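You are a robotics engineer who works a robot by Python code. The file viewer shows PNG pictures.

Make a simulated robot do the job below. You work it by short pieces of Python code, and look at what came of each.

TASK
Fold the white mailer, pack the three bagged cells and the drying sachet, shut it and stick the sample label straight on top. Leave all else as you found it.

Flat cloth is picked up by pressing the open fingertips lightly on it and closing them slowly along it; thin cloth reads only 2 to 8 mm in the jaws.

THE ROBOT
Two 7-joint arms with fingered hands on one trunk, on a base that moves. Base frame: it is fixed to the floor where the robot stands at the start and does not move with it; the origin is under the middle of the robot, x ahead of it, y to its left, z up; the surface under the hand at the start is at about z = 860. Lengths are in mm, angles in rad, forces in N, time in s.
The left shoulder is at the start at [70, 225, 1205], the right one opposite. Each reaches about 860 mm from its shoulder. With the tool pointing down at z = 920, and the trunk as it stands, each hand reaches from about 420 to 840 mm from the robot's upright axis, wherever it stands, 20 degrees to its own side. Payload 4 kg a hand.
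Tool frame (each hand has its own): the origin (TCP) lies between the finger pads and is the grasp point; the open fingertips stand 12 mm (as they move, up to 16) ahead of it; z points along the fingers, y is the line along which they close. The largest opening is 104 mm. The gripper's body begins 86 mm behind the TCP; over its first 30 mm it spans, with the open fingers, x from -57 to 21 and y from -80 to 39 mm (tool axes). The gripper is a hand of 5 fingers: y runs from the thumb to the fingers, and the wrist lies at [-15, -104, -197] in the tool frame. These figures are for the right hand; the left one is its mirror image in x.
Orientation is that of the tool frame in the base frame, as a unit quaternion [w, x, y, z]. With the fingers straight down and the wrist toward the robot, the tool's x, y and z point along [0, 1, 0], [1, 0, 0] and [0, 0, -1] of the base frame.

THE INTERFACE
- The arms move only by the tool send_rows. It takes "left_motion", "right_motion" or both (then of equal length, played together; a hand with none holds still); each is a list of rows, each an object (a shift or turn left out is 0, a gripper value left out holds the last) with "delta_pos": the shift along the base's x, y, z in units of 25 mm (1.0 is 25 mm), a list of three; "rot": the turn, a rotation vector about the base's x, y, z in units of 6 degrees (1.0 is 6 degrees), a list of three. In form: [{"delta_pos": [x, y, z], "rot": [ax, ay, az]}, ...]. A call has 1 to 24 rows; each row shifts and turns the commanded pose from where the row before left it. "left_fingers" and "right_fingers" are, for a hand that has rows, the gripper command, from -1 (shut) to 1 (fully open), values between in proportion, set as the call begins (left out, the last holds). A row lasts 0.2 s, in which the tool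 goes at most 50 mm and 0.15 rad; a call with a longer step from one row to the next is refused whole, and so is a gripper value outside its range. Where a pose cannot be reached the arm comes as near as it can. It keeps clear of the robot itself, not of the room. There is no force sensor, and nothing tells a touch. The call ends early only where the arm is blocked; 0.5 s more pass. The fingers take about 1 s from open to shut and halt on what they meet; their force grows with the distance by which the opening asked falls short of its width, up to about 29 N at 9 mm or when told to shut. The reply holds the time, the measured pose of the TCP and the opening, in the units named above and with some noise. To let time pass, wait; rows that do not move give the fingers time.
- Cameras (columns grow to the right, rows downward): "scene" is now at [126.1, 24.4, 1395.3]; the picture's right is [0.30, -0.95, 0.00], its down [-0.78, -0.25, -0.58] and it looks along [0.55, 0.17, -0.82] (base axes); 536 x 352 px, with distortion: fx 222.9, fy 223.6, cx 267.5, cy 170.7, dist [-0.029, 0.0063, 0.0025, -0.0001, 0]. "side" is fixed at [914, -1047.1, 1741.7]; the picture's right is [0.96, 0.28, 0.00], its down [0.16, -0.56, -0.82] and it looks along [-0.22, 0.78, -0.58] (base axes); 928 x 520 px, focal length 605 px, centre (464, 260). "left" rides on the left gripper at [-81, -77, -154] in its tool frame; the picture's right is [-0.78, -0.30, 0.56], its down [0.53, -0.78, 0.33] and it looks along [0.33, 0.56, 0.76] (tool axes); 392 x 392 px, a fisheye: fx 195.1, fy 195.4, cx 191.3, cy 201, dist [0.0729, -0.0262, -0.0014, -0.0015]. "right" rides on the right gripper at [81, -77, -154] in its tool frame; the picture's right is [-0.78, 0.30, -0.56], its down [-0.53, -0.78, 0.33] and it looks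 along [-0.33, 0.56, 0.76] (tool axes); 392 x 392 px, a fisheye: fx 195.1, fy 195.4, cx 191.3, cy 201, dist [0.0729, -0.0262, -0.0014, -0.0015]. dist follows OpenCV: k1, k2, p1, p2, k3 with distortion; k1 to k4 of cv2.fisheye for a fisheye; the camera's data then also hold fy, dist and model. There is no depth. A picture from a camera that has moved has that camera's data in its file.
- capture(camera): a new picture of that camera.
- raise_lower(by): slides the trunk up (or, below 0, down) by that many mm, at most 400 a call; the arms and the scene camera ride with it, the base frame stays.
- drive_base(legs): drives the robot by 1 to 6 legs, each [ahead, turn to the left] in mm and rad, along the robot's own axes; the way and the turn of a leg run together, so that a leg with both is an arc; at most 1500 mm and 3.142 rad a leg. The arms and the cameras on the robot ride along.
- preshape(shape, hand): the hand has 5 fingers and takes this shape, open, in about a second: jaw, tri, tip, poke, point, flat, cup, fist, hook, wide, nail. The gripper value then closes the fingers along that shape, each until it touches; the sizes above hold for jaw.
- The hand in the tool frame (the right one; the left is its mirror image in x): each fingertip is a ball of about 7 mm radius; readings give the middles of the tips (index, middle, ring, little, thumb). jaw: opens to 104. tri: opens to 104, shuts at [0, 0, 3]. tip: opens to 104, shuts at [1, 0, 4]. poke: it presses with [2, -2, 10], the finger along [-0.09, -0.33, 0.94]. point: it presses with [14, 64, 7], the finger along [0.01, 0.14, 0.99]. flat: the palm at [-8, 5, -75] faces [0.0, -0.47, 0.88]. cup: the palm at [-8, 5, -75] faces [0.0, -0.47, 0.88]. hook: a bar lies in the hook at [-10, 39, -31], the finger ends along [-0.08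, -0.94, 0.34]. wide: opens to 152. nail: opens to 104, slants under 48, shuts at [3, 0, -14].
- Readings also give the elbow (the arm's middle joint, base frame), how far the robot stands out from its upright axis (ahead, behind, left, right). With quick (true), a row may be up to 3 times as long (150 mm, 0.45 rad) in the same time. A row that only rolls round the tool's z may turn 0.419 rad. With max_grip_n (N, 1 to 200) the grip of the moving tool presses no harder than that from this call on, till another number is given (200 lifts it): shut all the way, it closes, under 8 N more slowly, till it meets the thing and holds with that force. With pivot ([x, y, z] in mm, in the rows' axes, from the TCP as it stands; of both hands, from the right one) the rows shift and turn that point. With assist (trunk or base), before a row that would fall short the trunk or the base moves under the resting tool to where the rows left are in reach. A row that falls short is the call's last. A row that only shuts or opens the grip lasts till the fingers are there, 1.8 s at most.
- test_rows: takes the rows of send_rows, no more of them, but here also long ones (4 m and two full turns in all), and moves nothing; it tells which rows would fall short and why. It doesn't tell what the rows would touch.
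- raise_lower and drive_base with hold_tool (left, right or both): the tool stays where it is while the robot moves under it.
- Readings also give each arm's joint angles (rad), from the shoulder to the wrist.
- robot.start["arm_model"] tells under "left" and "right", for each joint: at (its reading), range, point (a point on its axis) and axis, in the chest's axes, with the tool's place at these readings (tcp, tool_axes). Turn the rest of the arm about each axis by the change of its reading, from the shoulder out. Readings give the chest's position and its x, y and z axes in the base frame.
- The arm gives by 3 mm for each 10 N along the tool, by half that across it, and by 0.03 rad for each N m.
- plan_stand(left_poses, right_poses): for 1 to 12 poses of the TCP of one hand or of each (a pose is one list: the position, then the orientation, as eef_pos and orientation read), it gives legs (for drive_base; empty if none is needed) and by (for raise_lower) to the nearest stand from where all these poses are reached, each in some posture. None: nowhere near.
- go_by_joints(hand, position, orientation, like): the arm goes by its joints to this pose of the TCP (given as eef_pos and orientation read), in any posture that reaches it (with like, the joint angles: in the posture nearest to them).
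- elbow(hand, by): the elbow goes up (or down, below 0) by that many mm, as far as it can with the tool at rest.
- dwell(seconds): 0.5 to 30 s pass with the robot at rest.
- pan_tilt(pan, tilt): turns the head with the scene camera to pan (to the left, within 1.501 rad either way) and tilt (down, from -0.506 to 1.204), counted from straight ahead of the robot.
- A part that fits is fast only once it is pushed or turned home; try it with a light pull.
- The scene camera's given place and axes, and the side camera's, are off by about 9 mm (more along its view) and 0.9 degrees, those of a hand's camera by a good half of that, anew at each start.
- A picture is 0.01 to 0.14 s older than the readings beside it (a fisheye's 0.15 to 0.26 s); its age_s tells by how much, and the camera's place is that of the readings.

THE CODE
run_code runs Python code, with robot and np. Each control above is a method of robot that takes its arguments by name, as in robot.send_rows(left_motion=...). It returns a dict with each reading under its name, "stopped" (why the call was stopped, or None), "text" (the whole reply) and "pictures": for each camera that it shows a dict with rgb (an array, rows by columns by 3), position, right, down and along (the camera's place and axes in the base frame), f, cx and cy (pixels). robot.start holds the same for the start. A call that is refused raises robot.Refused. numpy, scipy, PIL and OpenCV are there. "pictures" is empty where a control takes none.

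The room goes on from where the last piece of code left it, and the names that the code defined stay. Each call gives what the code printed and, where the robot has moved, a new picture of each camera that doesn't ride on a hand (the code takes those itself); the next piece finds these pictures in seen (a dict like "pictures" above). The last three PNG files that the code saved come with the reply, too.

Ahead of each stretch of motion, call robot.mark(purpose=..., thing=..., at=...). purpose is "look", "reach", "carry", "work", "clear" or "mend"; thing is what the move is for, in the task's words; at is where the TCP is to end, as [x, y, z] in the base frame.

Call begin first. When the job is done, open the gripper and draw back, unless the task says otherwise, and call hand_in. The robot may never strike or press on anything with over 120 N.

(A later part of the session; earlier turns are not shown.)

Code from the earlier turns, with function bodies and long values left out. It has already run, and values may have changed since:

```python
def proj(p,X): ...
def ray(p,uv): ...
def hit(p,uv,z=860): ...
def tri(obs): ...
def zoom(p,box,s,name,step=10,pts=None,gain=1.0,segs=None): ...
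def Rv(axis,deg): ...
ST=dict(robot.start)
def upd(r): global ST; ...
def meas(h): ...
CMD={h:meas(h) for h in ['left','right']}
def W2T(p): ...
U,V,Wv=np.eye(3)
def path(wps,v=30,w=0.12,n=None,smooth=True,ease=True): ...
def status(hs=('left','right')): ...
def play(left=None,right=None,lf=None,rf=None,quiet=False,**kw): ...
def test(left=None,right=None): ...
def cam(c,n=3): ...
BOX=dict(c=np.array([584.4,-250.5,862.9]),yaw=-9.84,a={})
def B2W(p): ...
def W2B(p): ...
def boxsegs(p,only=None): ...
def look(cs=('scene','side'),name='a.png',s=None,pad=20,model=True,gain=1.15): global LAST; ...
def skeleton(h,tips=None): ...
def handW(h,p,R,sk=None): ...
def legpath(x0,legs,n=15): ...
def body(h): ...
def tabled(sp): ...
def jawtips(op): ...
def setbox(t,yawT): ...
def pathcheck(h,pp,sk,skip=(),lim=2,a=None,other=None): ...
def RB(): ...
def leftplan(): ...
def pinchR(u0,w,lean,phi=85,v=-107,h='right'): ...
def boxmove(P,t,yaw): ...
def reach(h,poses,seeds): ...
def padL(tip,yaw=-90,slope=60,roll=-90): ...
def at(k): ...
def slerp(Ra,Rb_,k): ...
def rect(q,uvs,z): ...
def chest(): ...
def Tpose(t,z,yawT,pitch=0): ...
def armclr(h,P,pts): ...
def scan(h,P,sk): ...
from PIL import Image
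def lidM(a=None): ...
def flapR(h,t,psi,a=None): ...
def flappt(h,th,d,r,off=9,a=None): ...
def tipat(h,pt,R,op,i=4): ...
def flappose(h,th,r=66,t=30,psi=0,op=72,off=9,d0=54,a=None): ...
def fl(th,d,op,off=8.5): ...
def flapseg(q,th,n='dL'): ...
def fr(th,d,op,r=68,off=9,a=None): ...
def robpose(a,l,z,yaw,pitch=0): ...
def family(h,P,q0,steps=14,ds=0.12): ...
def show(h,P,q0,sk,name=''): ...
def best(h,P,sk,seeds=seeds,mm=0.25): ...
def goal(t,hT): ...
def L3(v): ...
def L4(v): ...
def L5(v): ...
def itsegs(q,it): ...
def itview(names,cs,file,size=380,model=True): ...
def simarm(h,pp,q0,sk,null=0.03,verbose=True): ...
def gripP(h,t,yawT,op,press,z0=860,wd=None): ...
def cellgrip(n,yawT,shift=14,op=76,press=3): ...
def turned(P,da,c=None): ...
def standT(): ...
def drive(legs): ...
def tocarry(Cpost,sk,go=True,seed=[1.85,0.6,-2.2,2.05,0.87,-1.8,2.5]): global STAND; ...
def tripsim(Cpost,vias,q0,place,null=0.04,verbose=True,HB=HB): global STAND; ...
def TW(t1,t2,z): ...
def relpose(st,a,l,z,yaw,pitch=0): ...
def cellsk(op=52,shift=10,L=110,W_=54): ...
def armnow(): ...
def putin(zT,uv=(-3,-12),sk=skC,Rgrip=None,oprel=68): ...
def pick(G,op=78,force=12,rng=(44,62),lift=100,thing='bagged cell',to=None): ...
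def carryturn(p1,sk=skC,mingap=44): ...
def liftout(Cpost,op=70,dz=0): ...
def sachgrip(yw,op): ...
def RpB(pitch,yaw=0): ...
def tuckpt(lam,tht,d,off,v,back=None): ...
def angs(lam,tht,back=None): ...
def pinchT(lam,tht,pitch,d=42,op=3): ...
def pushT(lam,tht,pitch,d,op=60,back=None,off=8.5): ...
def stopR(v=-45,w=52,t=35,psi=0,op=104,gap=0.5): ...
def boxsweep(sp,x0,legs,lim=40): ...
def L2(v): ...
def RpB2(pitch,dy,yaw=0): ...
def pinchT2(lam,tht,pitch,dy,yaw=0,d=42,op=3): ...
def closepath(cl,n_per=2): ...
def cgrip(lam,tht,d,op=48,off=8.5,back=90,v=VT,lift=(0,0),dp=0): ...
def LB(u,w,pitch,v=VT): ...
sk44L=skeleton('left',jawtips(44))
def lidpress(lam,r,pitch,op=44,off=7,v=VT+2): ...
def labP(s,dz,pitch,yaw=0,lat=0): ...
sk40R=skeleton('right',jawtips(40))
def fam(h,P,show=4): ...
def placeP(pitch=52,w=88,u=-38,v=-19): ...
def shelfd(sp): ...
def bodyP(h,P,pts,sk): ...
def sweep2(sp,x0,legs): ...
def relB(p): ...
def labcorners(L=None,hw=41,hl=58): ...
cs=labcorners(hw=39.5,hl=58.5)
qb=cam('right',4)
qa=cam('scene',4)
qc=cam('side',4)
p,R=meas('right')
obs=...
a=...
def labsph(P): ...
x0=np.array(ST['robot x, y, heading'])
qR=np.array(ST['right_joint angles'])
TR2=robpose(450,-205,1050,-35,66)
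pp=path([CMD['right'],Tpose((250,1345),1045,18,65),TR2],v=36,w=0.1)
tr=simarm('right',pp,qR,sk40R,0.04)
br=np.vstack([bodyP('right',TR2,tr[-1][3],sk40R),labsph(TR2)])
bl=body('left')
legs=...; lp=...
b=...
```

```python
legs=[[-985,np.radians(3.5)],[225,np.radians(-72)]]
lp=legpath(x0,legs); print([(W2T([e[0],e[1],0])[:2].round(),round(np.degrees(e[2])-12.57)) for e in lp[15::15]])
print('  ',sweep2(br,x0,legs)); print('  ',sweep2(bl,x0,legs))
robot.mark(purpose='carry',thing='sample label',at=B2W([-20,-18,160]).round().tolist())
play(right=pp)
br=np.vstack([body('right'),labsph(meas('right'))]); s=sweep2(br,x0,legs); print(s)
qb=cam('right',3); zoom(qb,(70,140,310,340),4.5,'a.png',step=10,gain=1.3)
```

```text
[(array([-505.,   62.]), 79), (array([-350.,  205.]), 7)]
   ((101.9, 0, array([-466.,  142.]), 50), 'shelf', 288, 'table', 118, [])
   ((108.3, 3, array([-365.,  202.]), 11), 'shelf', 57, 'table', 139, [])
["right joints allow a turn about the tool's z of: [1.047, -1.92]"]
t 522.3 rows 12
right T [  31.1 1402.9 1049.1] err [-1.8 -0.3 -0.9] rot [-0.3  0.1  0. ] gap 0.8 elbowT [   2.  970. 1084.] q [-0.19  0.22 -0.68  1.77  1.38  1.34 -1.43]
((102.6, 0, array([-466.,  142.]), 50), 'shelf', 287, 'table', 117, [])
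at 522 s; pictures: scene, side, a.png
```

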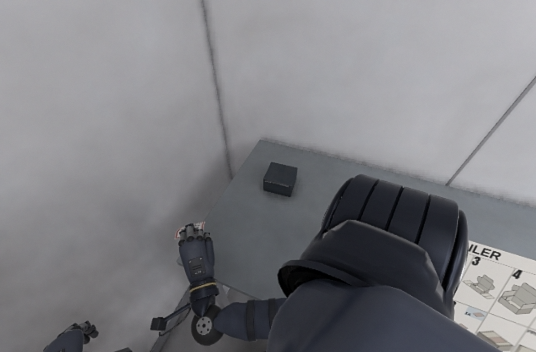

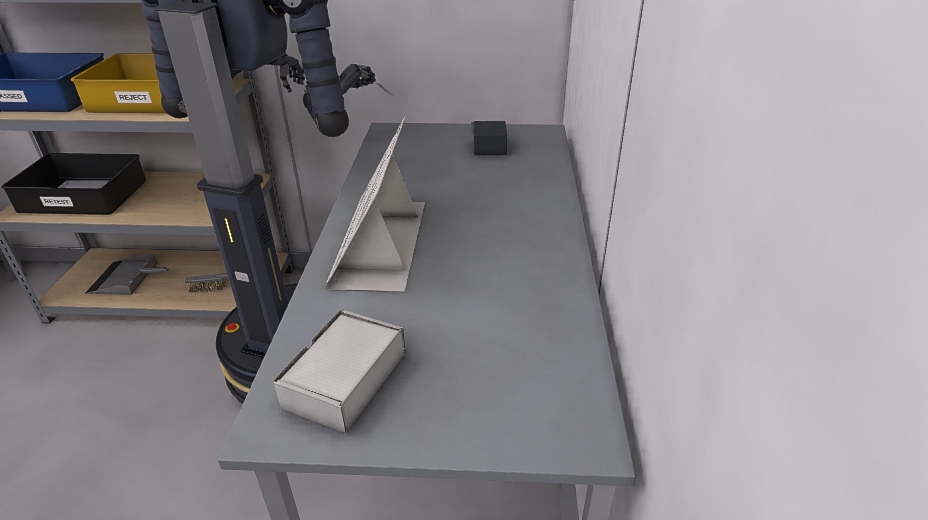

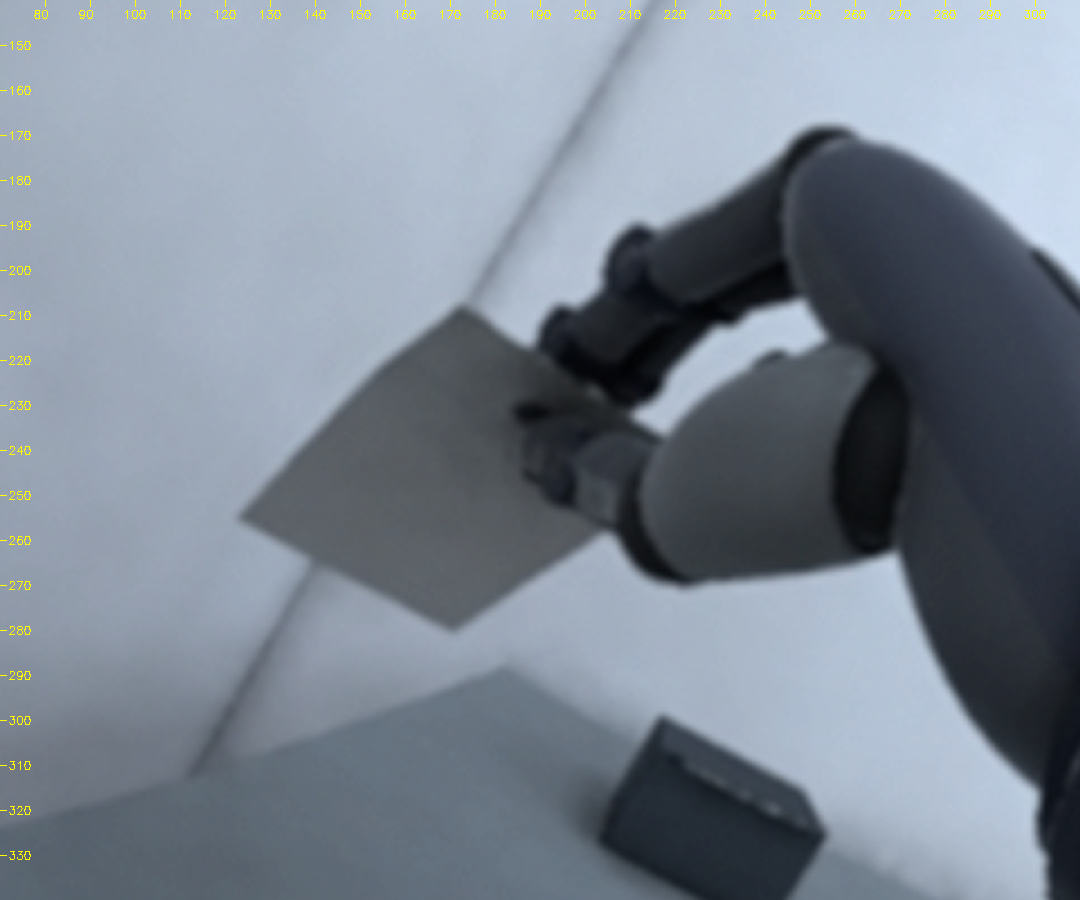

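```python
legs=[[-985,np.radians(3.5)],[235,np.radians(-72)]]
drive(legs)
r=upd(robot.pan_tilt(pan=-0.15,tilt=0.9))
status()
qb=cam('right',3); zoom(qb,(40,140,310,392),3.8,'b.png',step=10,gain=1.3,segs=boxsegs(qb,('lid','front','oL','oR')))
look(('scene','side'),'a.png',pad=30,model=False)
```

```text
drive None (array([-334.892,  204.177]), np.float64(7.368931270552647)) t 531.1
left T [  73.6  340.7 1016.4] err [ 0.4 -0.4 -0.2] rot [-0.1  0.1 -0. ] gap 44.2 elbowT [-336.  454. 1077.] q [-0.18  0.08 -0.41  2.21 -0.16 -1.21  0.21]
right T [ 138.1   59.2 1050.2] err [ 0.3 -0.2 -0.3] rot [0. 0. 0.] gap 0.8 elbowT [-275.  -76. 1083.] q [-0.19  0.22 -0.68  1.77  1.38  1.34 -1.43]
scene box (200, 149, 336, 271) scale 6.557
side box (244, 280, 434, 463) scale 4.372
at 533 s; pictures: scene, side, b.png, a.png
```

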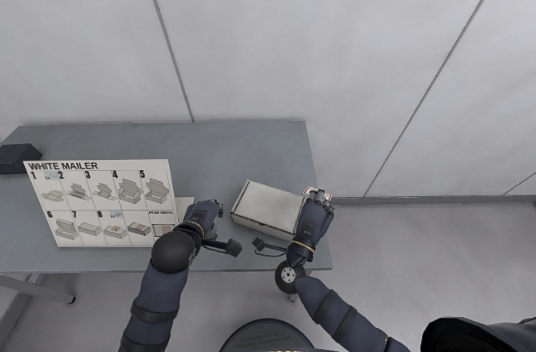

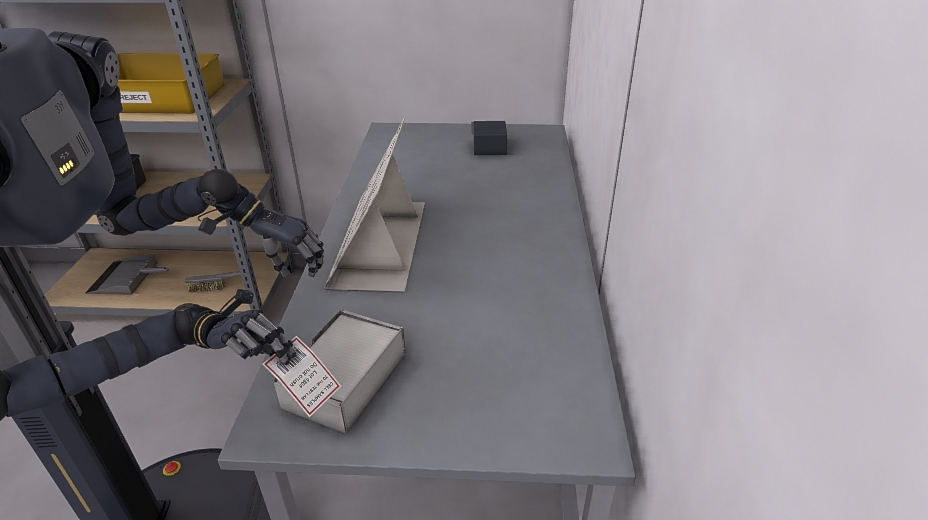

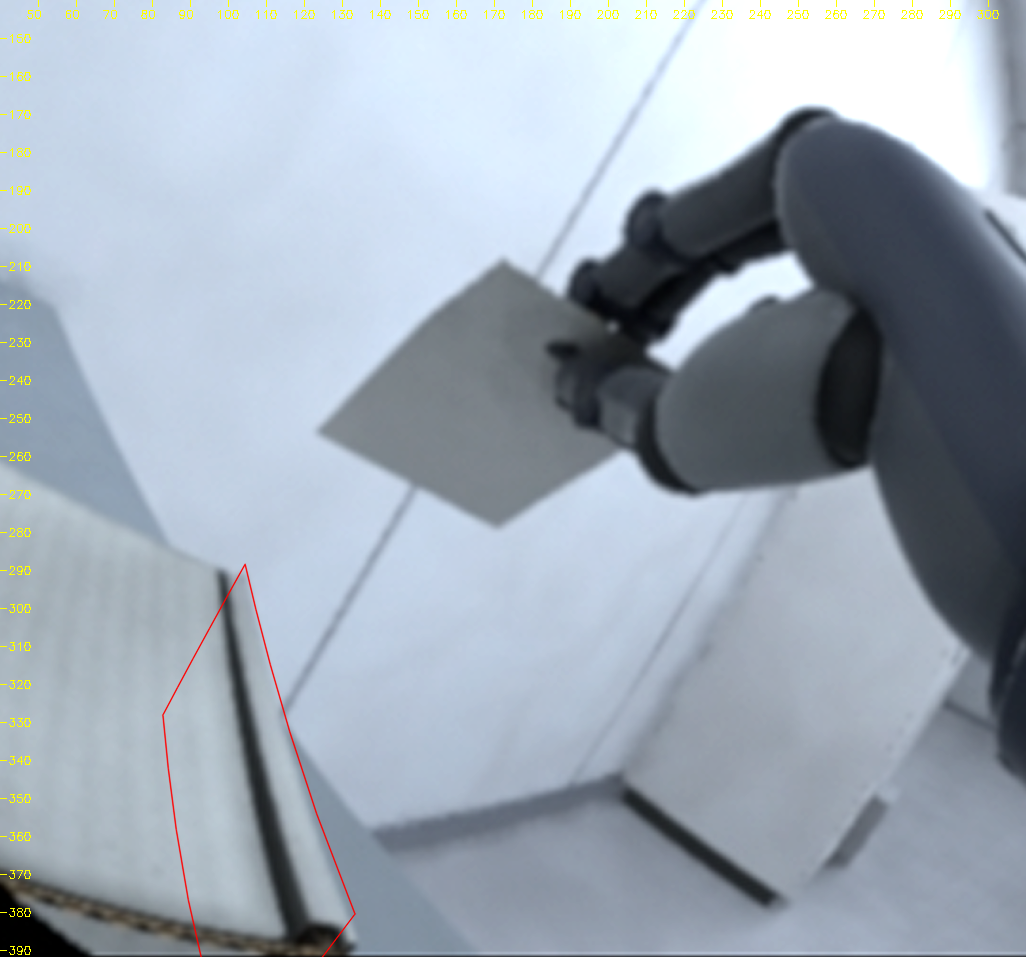

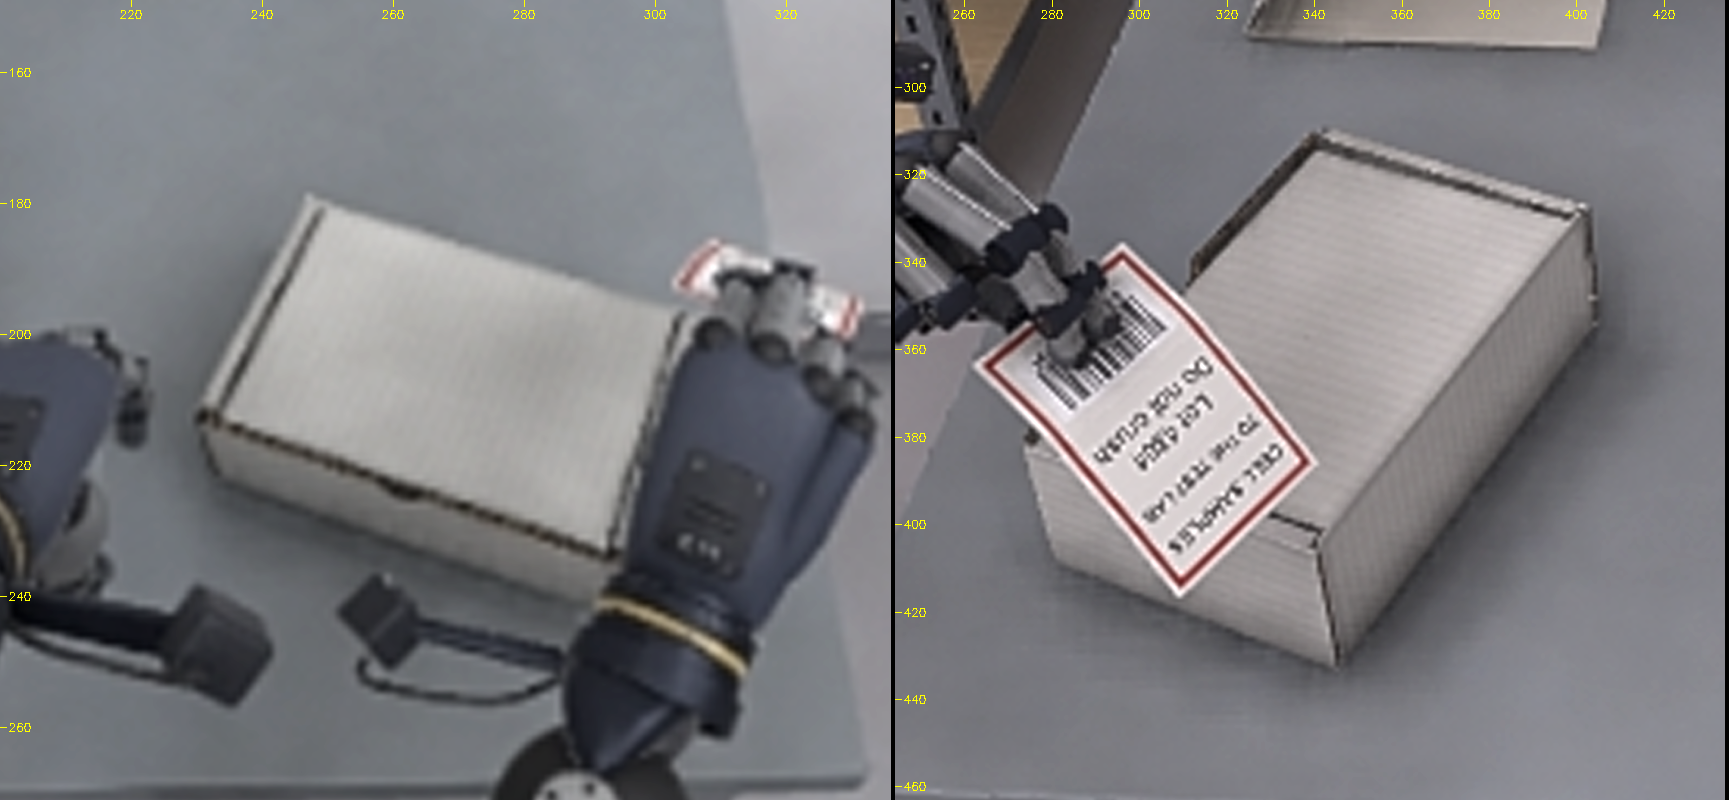

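```python
qa=cam('scene',6); qb=cam('right',4); qc=cam('side',6); ql=cam('left',4)
zoom(qc,(255,300,415,440),7.5,'a.png',step=10,gain=1.1)
zoom(qa,(222,170,338,250),10,'b.png',step=5,gain=1.1)
zoom(ql,(130,90,392,330),4,'c.png',step=10,gain=1.2)
```

```text
at 533 s; pictures: a.png, b.png, c.png
```

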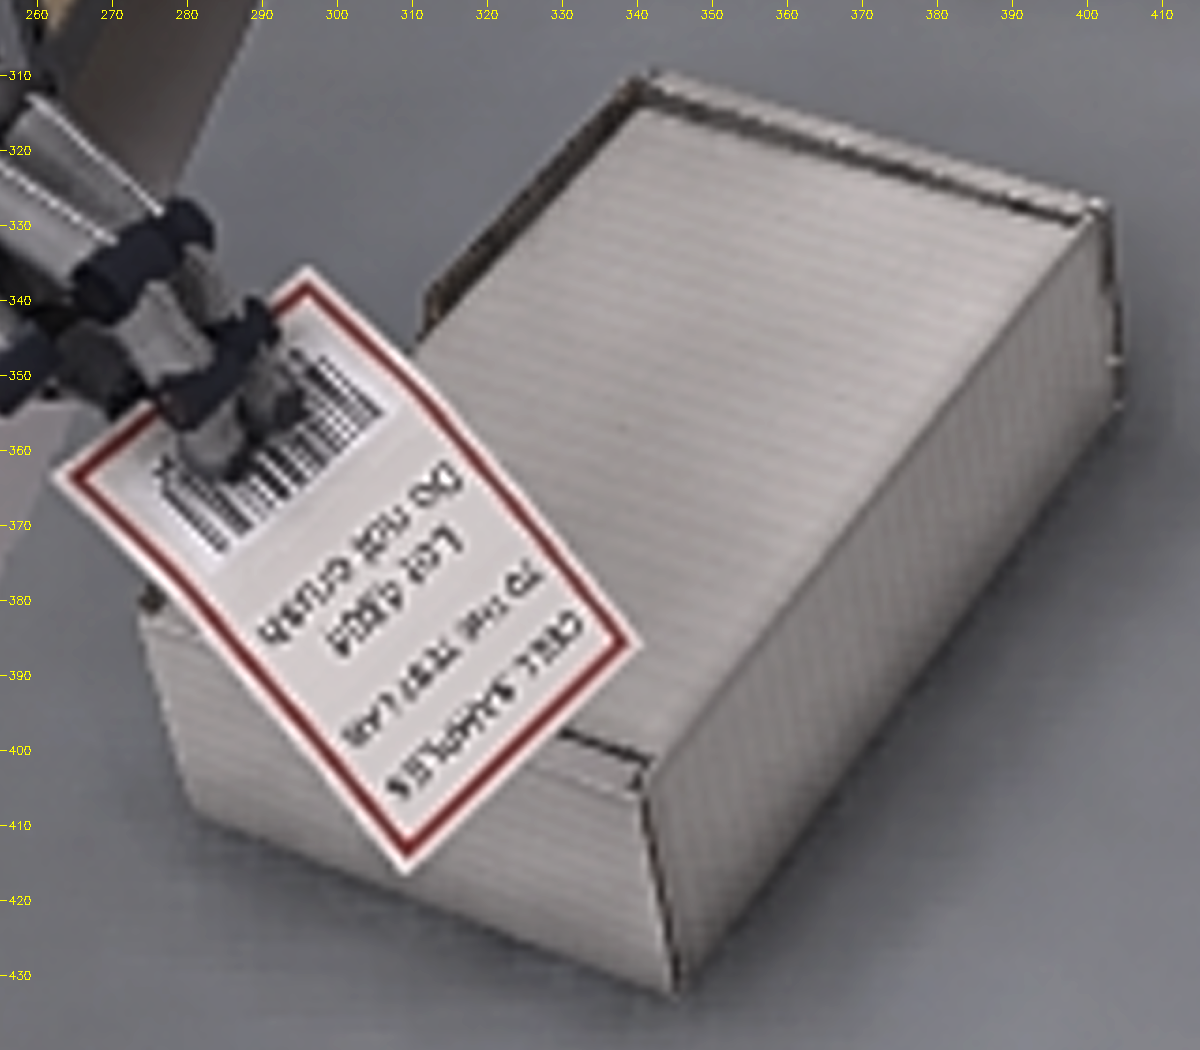

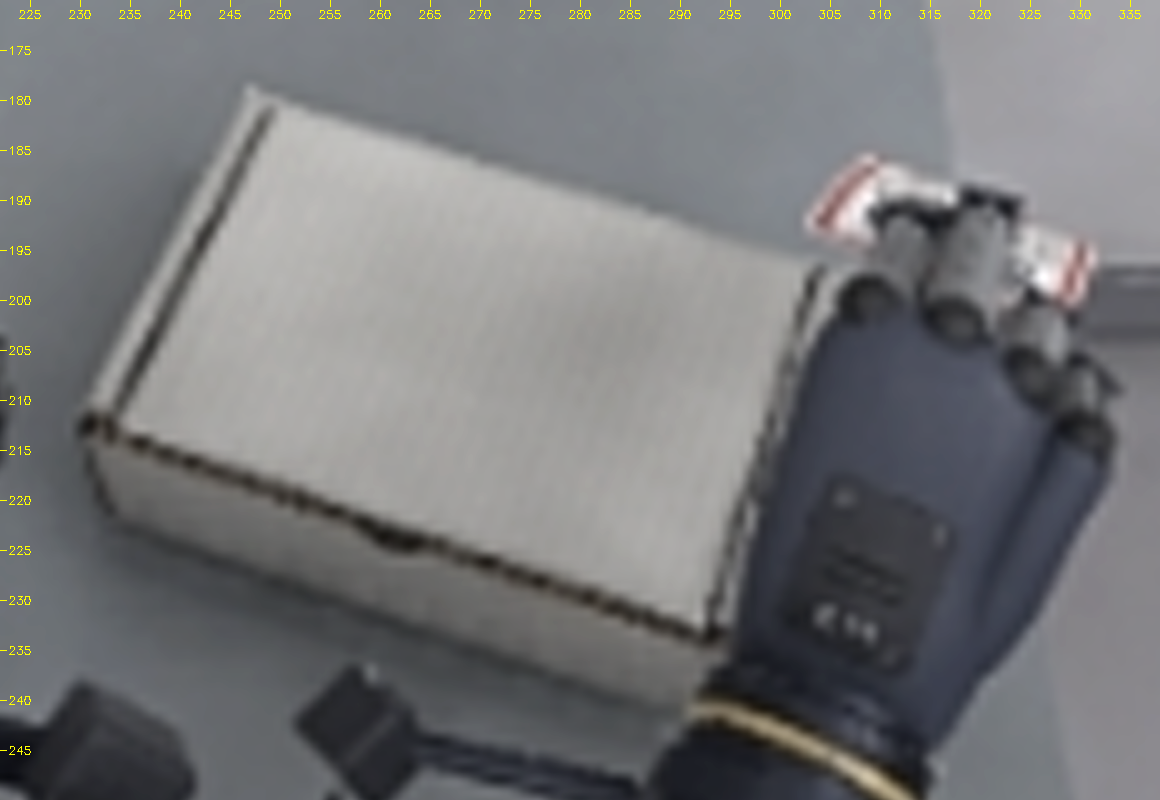

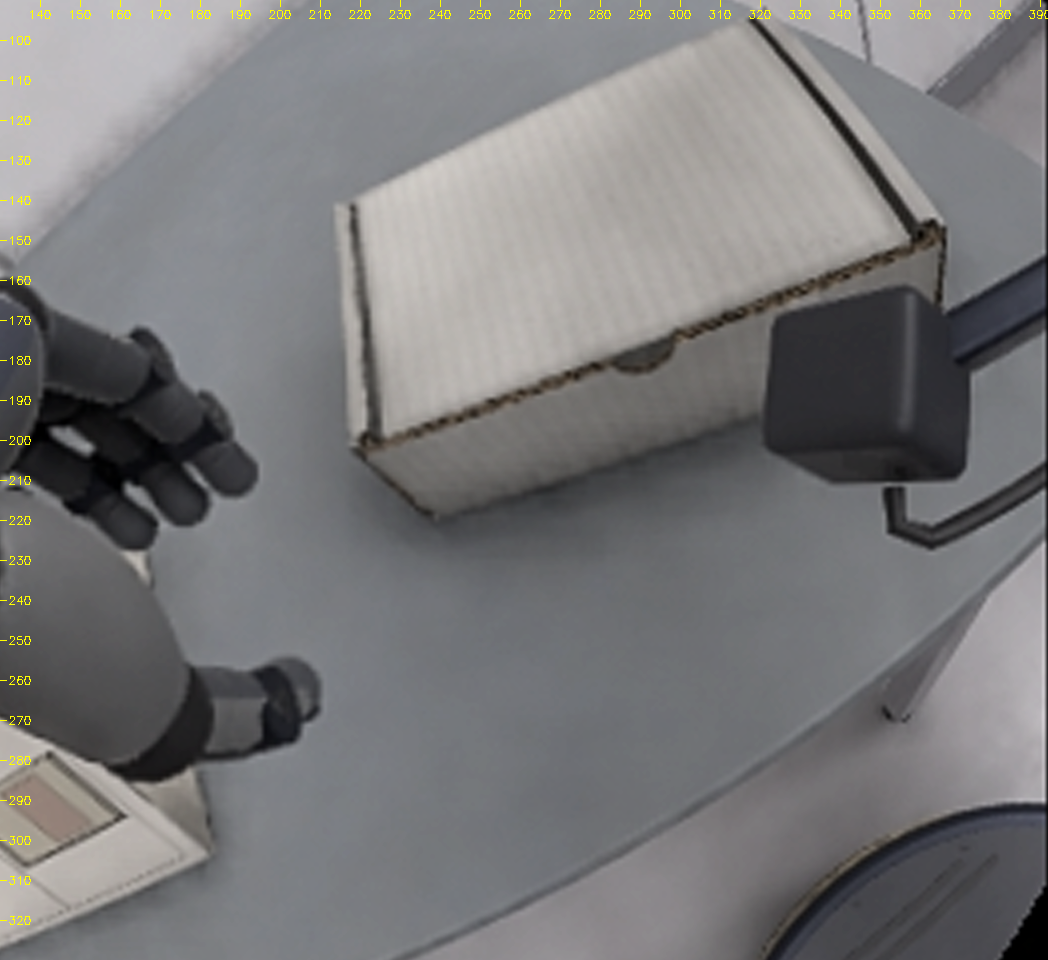

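```python
p,R=meas('right')
LO={'nl':[(qc,(295.9,335.2)),(qb,(172.4,207.9)),(qa,(302.3,193.2))],'kl':[(qc,(312.8,351.5)),(qb,(150.5,225.3))],'fl':[(qc,(341.1,386.0)),(qb,(123.2,253.4))],'fr':[(qc,(309.1,416.9)),(qb,(170.8,278.7))]}
LT={}
for k,o in LO.items():
    X,e=tri(o); LT[k]=(X-p)@R; print(k,LT[k].round(1),np.round(e,1))
print('w',np.linalg.norm(LT['fl']-LT['fr']),'l',np.linalg.norm(LT['nl']-LT['kl']),np.linalg.norm(LT['kl']-LT['fl']))
# near-right from the side ray, on the plane of the first panel
wd=(LT['fr']-LT['fl']); print('width dir',wd/np.linalg.norm(wd), 'pred nr px',proj(qc,(p+R@(LT['nl']+wd))[None]))
CO={'bl':[(qc,(399,330.3)),(qa,(249.8,180.3)),(ql,(219.3,140.2))],'br':[(qc,(342.2,402.3)),(qa,(303.3,196.4)),(ql,(317,94.6))],'fl':[(qc,(340.4,314)),(qa,(234.2,212)),(ql,(225.6,198.3))],'fr':[(qa,(292.3,232.3)),(ql,(357.3,148.3))]}
for k,o in CO.items():
    X,e=tri(o); print(k,W2B(X).round(1),np.round(e,1),[W2B(hit(q_,uv,934.5))[:2].round(1).tolist() for q_,uv in o])
```

```text
nl [ 38.5   4.2 -16.5] [1.3 0.9 1.4]
kl [41.1 -5.5 20.6] [0.8 0.8]
fl [ 39.1 -29.2  91.6] [0.3 0.3]
fr [-36.3 -31.3  90.5] [0.2 0.2]
w 75.48803052087656 l 38.39793194603524 74.88927022069393
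width dir [-0.999 -0.028 -0.015] pred nr px [[261.292 364.288]]
bl [ 69.4 100.   71.9] [0.3 1.7 1.5] [[69.8, 99.4], [69.2, 98.0], [67.2, 100.8]]
br [  65.1 -101.1   72.3] [1.9 0.5 2.4] [[64.8, -103.5], [64.4, -101.5], [66.1, -99.0]]
fl [-67.3 100.7  71.1] [0.3 1.9 1.9] [[-66.1, 98.6], [-66.7, 98.9], [-70.0, 101.3]]
fr [-69.9 -98.1  68.5] [1.4 1.4] [[-73.2, -98.9], [-71.8, -95.6]]
at 533 s; pictures: none, as the robot has not moved
```

```python
setbox(W2T(B2W([-0.5,0.3,0]))[:2],-20.5); BOX['a'].update({'back':92.5,'lid':87.5,'tuck':88,'front':88})
WL=72.3
for k,o in CO.items():
    X,e=tri(o); print(k,W2B(X).round(1))
# underside of the thumb from the hand camera, on the plane x=0 of the tool
for uv in [(186,243),(190,249),(196,252),(207,256),(214,266),(223,270),(245,268)]:
    d=ray(qb,uv)@R; o=(np.array(qb['position'])-p)@R; X=o-d*o[0]/d[0]; print(uv,X.round(1),'below TCP at pitch 70:',round(X[1]*np.sin(np.radians(70))-X[2]*np.cos(np.radians(70)),1),'behind',round(X[1]*np.cos(np.radians(70))+X[2]*np.sin(np.radians(70)),1))
FAR=(LT['fl']+LT['fr'])/2; VLAB=-18
def layP(u,w,pitch=70,yaw=0,roll=0):
    R_=RB()@Rv(Wv,yaw+1e-9)@Rv(U,roll+1e-9)@RB().T@RpB(pitch); return B2W([u,VLAB-1.4,w]),R_
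HOV=layP(-18.5,143); print('far edge at hover',W2B(HOV[0]+HOV[1]@LT['fl']).round(1),W2B(HOV[0]+HOV[1]@LT['fr']).round(1))
skRt=skeleton('right'); sk0L=skeleton('left',jawtips(0))
def pressP(u,v,h,yaw=-15,pitch=2):
    R_=RpB(pitch,yaw); t=jawtips(0)*[-1,1,1]; f=(t[0]+t[1])/4+t[4]/2; return B2W([u,v,WL+7+h])-R_@f,R_
print(jawtips(0))
LW=pressP(48,32,52)
pl=path([CMD['left'],pressP(-50,85,75,-8,6),LW],v=30,w=0.1); prr=path([CMD['right'],layP(-12,178,68)[0:1]+(slerp(CMD['right'][1],HOV[1],0.7),),HOV],n=len(pl))
prr[len(prr)//2]
def gap2(A,B): return round(float((np.linalg.norm(A[:,None,:3]-B[None,:,:3],axis=2)-A[:,3,None]-B[None,:,3]).min()))
print(len(pl),[gap2(handW('left',*a,sk44L),np.vstack([handW('right',*b,skRt),labsph(b)])) for a,b in zip(pl,prr)])
print([W2B(b[0]).round() for b in prr])
pathcheck('right',prr,skRt,lim=20); pathcheck('left',pl,sk44L,lim=20)
PR1=pressP(38,VLAB,0); print('press gap',gap2(handW('left',*PR1,sk0L),handW('right',*layP(-36.5,91),skRt)))
fl=pl+path([LW,pressP(38,VLAB,10),PR1,pressP(-45,VLAB,0)]); tr=simarm('left',fl,np.array(ST['left_joint angles']),sk0L,0.04); print([x[0].round(2).tolist() for x in tr[::3]])
fr=prr+path([HOV,layP(-36.5,91),layP(-80,98)],v=15); tr=simarm('right',fr,np.array(ST['right_joint angles']),skRt,0.04); print(min(tabled(bodyP('right',P,x[3],skRt)).min() for P,x in zip(fr,tr)))
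r=test(left=fl); r=test(right=fr)
```

```text
bl [ 68.3 100.8  71.9]
br [  67.1 -100.3   72.3]
fl [-68.4  99.4  71.1]
fr [-67.8 -99.5  68.5]
(186, 243) [ 0.  -6.1 13. ] below TCP at pitch 70: -10.1 behind 10.1
(190, 249) [  0.  -14.8   0.7] below TCP at pitch 70: -14.2 behind -4.4
(196, 252) [  0.  -19.7 -11.8] below TCP at pitch 70: -14.5 behind -17.8
(207, 256) [  0.  -25.8 -30.5] below TCP at pitch 70: -13.8 behind -37.5
(214, 266) [  0.  -35.6 -43.1] below TCP at pitch 70: -18.7 behind -52.7
(223, 270) [  0.  -39.6 -54.4] below TCP at pitch 70: -18.6 behind -64.6
(245, 268) [  0.  -39.7 -74.7] below TCP at pitch 70: -11.7 behind -83.8
far edge at hover [57.6 19.7 84.3] [ 55.8 -55.7  82.6]
[[  6.   7.   4.]
 [-11.   7.   4.]
 [-27.   8.   0.]
 [-42.  10. -12.]
 [  0.  -8.   3.]]
10 [69, 50, 44, 52, 57, 40, 25, 12, 14, 9]
[array([  -1., -124.,  189.]), array([ -3., -97., 189.]), array([ -6., -73., 188.]), array([ -8., -53., 186.]), array([-10., -37., 185.]), array([-11., -26., 182.]), array([-12., -20., 179.]), array([-13., -19., 173.]), array([-16., -19., 154.]), array([-19., -19., 143.])]
pathcheck 10 []
pathcheck 10 []
press gap 40
rows 17 err 0.0 margin 0.3 armclr 158.6 @ 6 handclr 109.6 @ 0 end q [ 0.31  0.07 -0.82  1.62  0.22 -1.1   0.11] elbow [-180.  462. 1093.]
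[[-0.13, 0.1, -0.42, 2.19, -0.11, -1.23, 0.18], [0.15, 0.13, -0.48, 1.97, 0.18, -1.27, 0.03], [0.38, 0.06, -0.56, 1.67, 0.31, -1.24, -0.06], [0.55, -0.06, -0.65, 1.35, 0.35, -1.14, -0.08], [0.5, -0.1, -0.76, 1.29, 0.26, -1.03, 0.01], [0.36, 0.03, -0.81, 1.53, 0.23, -1.08, 0.08]]
rows 18 err 0.0 margin 0.33 armclr 236.5 @ 13 handclr 152.8 @ 13 end q [-0.07 -0.07 -0.86  1.13  1.12  1.53 -1.11] elbow [-249.   27. 1075.]
45.154079352570406
every row is in reach
left fingertips at the last pose, as now bent (base frame): [[434.0, -347.0, 939.0], [441.0, -331.0, 939.0], [447.0, -317.0, 942.0], [456.0, -303.0, 955.0], [382.0, -319.0, 938.0]]
every row is in reach
right fingertips at the last pose, as now bent (base frame): [[381.0, -320.0, 965.0], [379.0, -336.0, 964.0], [310.0, -343.0, 978.0], [302.0, -354.0, 979.0], [376.0, -327.0, 956.0]]
at 533 s; pictures: scene, side
```

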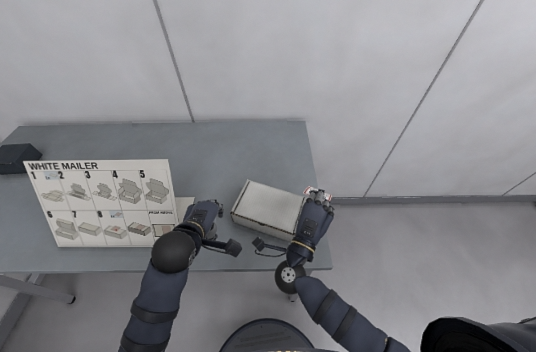

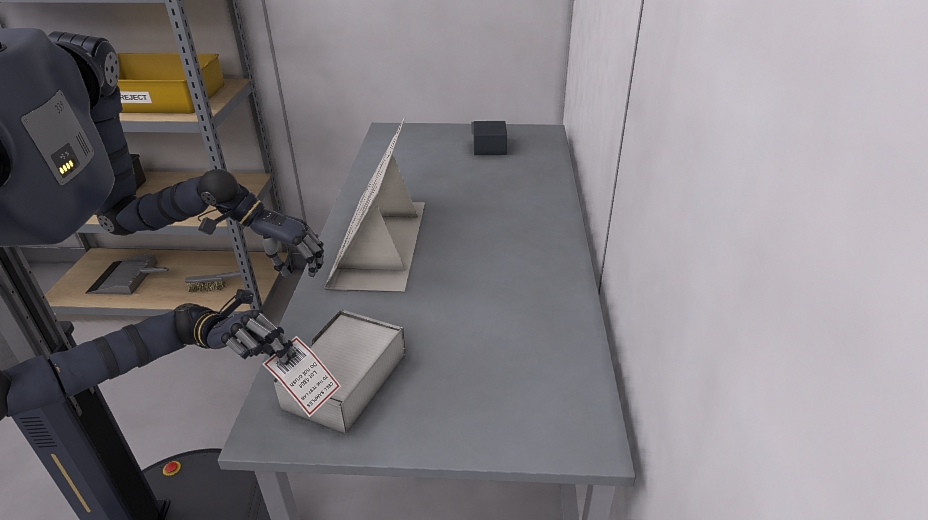

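```python
HOV=layP(-18.5,142,70,0.5,-0.9); print('far edge at hover',W2B(HOV[0]+HOV[1]@LT['fl']).round(1),W2B(HOV[0]+HOV[1]@LT['fr']).round(1))
LW=pressP(48,58,48)
pl=path([CMD['left'],pressP(-50,92,72,-8,6),LW],v=30,w=0.1); prr=path([CMD['right'],(B2W([-14,-45,172]),slerp(CMD['right'][1],HOV[1],0.75)),HOV],n=len(pl))
g=[gap2(handW('left',*a,sk0L),np.vstack([handW('right',*b,skRt),labsph(b)])) for a,b in zip(pl,prr)]; print(len(pl),g, [round(W2B(labsph(b)[:,:3])[:,2].min()) for b in prr])
if min(g)>25:
    robot.mark(purpose='carry',thing='sample label',at=layP(-36.5,92)[0].round().tolist())
    play(left=pl,right=prr,lf=-1,max_grip_n=20)
    print(ST['right_fingertips'],ST['left_fingertips'])
    qa=cam('scene',4); qb=cam('right',4); qc=cam('side',6); ql=cam('left',4)
    def labpred():
        p,R=meas('right'); wd=np.array([-76,-1.5,-0.3]); return np.array([p+R@x for x in (LT['nl'],LT['kl'],LT['fl'],LT['fl']+wd,LT['kl']+wd,LT['nl']+wd)])
    def target(): return np.array([B2W([a,VLAB+b,WL]) for a,b in ((-57,38),(57,38),(57,-38),(-57,-38),(-57,38))])
    def lidrect(): return np.array([B2W([a,b,WL]) for a,b in ((-68,100),(68,100),(68,-100),(-68,-100),(-68,100))])
    def dens(P,n=8): return np.vstack([np.linspace(P[i],P[i+1],n) for i in range(len(P)-1)])
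    def views():
        zoom(qc,(255,300,415,440),7.5,'a.png',step=10,gain=1.1,pts=proj(qc,labpred()),segs=[proj(qc,dens(target())),proj(qc,dens(lidrect()))])
        zoom(qb,(40,140,310,340),4.2,'b.png',step=10,gain=1.3,pts=proj(qb,labpred()),segs=[proj(qb,dens(target())),proj(qb,dens(lidrect()))])
        zoom(ql,(130,130,392,392),4,'c.png',step=10,gain=1.2,pts=proj(ql,labpred()),segs=[proj(ql,dens(target())),proj(ql,dens(lidrect()))])
    views()
```

```text
far edge at hover [57.2 19.4 82.7] [ 56.1 -56.   82.2]
9 [76, 68, 69, 81, 86, 68, 50, 34, 31] [123, 122, 121, 118, 115, 110, 103, 89, 81]
["left joints allow a turn about the tool's z of: [1.222, -0.873]", "right joints allow a turn about the tool's z of: [0.349, -1.396]"]
t 534.9 rows 9
left T [252.8 224.7 990.8] err [ 1.9 -1.4 -1.5] rot [-0.   0.2  0.1] gap 0.1 elbowT [ -85.  472. 1151.] q [ 0.64  0.07 -0.78  1.32  0.49 -1.07 -0.01]
right T [ 161.4  176.4 1003.6] err [-0.5 -1.6  0.1] rot [ 0.2  0.2 -0.1] gap 0.8 elbowT [-223.    3. 1073.] q [-0.    0.02 -0.82  1.32  1.22  1.38 -1.24]
[[7.9, 6.9, 3.3], [-8.8, 5.7, 2.6], [-24.4, -3.5, -65.1], [-36.8, -4.1, -71.0], [-0.3, -3.2, 2.2]] [[-5.6, 6.3, 4.4], [11.1, 2.9, 3.6], [26.6, 3.4, -0.3], [43.5, 5.7, -12.2], [0.0, -2.5, 2.6]]
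at 535 s; pictures: scene, side, a.png, b.png, c.png
```

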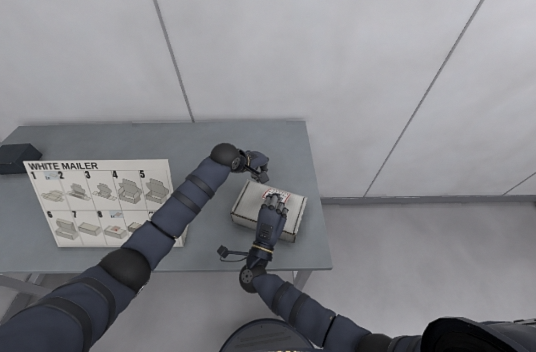

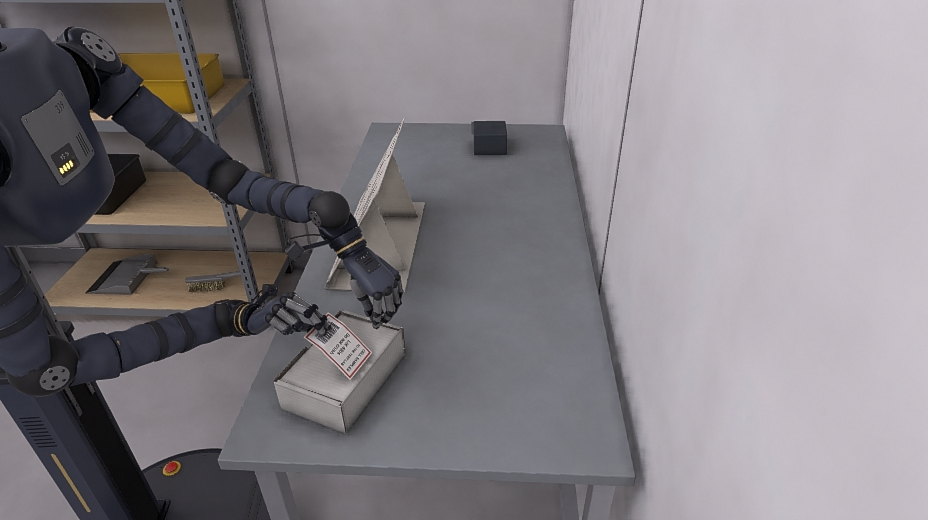

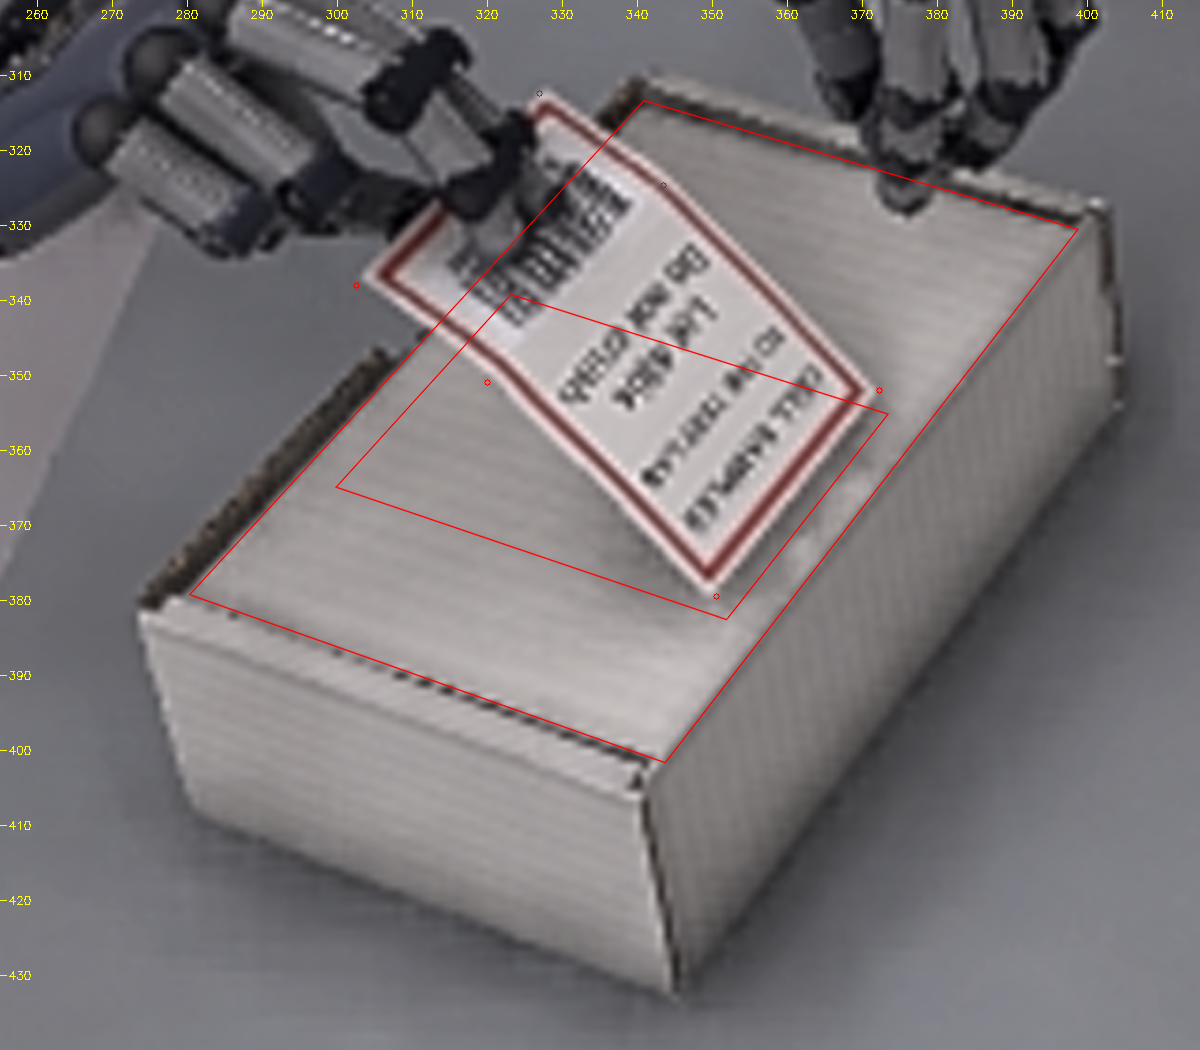

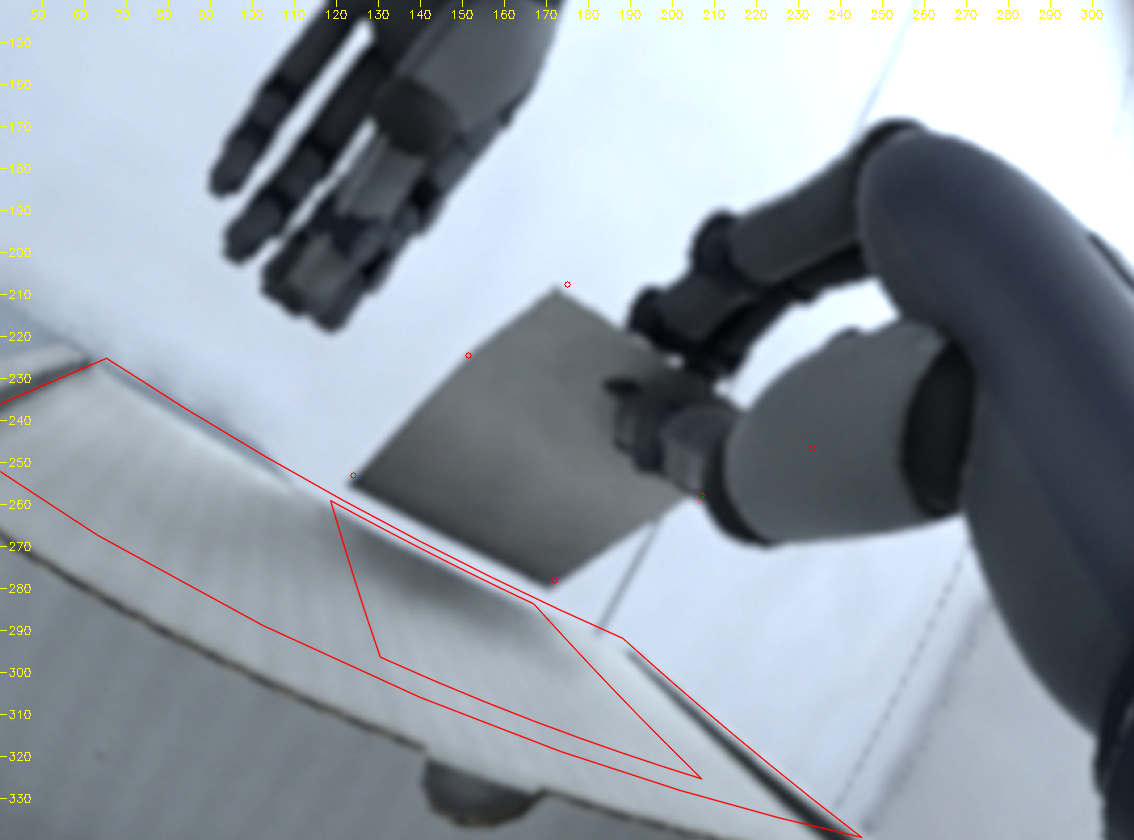

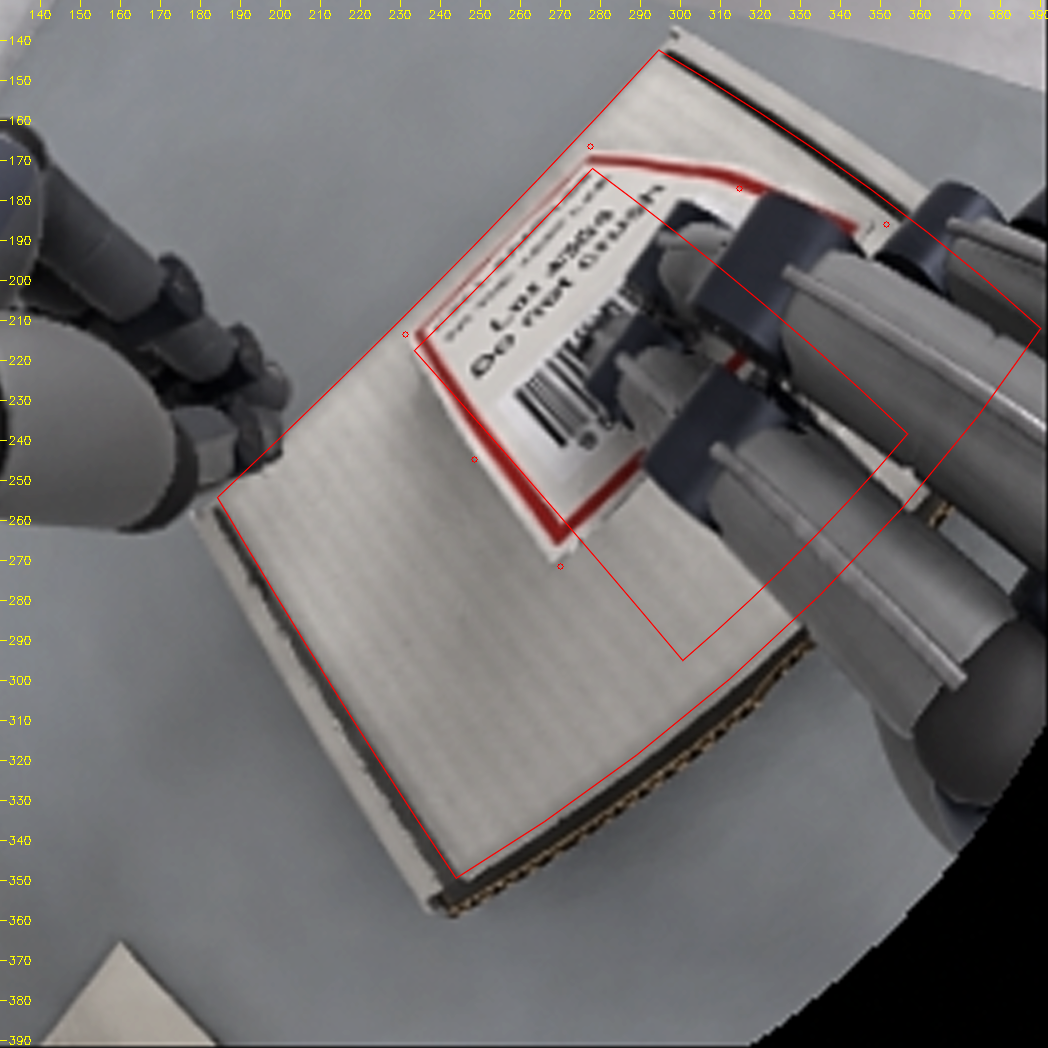

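```python
LO={'nl':[(qc,(327.6,312.2)),(qb,(172.3,207.9)),(ql,(268.8,270.3))],'fl':[(qc,(371.2,351.9)),(qb,(122.6,255.3)),(ql,(232.5,213.6))],'fr':[(qc,(349.4,379.7)),(qb,(171.2,280.5)),(ql,(276,167.6))]}
for k,o in LO.items():
    X,e=tri(o); print(k,W2B(X).round(1),np.round(e,1),'| side+left',W2B(tri([o[0],o[2]])[0]).round(1))
CO={'bl':[(qc,(399,330.3)),(ql,(184.3,256.8))],'br':[(qc,(342.4,402.3)),(ql,(294.3,143))],'fl':[(qc,(340.4,314)),(ql,(244.3,350))]}
for k,o in CO.items():
    X,e=tri(o); print('lid',k,W2B(X).round(1),np.round(e,1))
print(W2B(meas('right')[0]))
```

```text
nl [-31.7  18.4 150.3] [0.7 0.7 0.7] | side+left [-31.6  17.7 151.6]
fl [55.6 17.8 80.8] [1.3 1.5 1.5] | side+left [55.6 16.7 83.2]
fr [ 56.  -57.7  80.4] [1.6 1.5 2.5] | side+left [ 56.2 -57.5  81.9]
lid bl [ 66.7 103.2  69.7] [0.1 0.1]
lid br [  67.2 -100.5   71.4] [1.4 1.4]
lid fl [-69.1 100.5  70.2] [0.5 0.5]
[-18.435 -21.134 142.1  ]
at 535 s; pictures: none, as the robot has not moved
```

```python
def lay(u,w): 
    P=layP(u,w,70,0.5,-0.9); return P[0]+2.5*RB()[:,1],P[1]
pp=[lay(*x) for x in ((-18.5,138),(-18.5,132.5),(-23,126.5),(-27.3,119),(-31,111),(-33.6,103),(-35,96.5),(-35.6,93))]
pathcheck('right',pp,skRt,lim=6)
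play(right=pp)
qa=cam('scene',4); qb=cam('right',4); qc=cam('side',6); ql=cam('left',4)
views()
```

```text
pathcheck 8 []
["right joints allow a turn about the tool's z of: [0.175, -1.92]"]
t 537.0 rows 8
right T [145.9 185.2 954.4] err [-0.9 -1.2 -0.1] rot [ 0.2  0.2 -0. ] gap 0.9 elbowT [-209.   16. 1076.] q [ 0.06 -0.02 -0.91  1.07  1.26  1.52 -1.1 ]
at 537 s; pictures: scene, side, a.png, b.png, c.png
```

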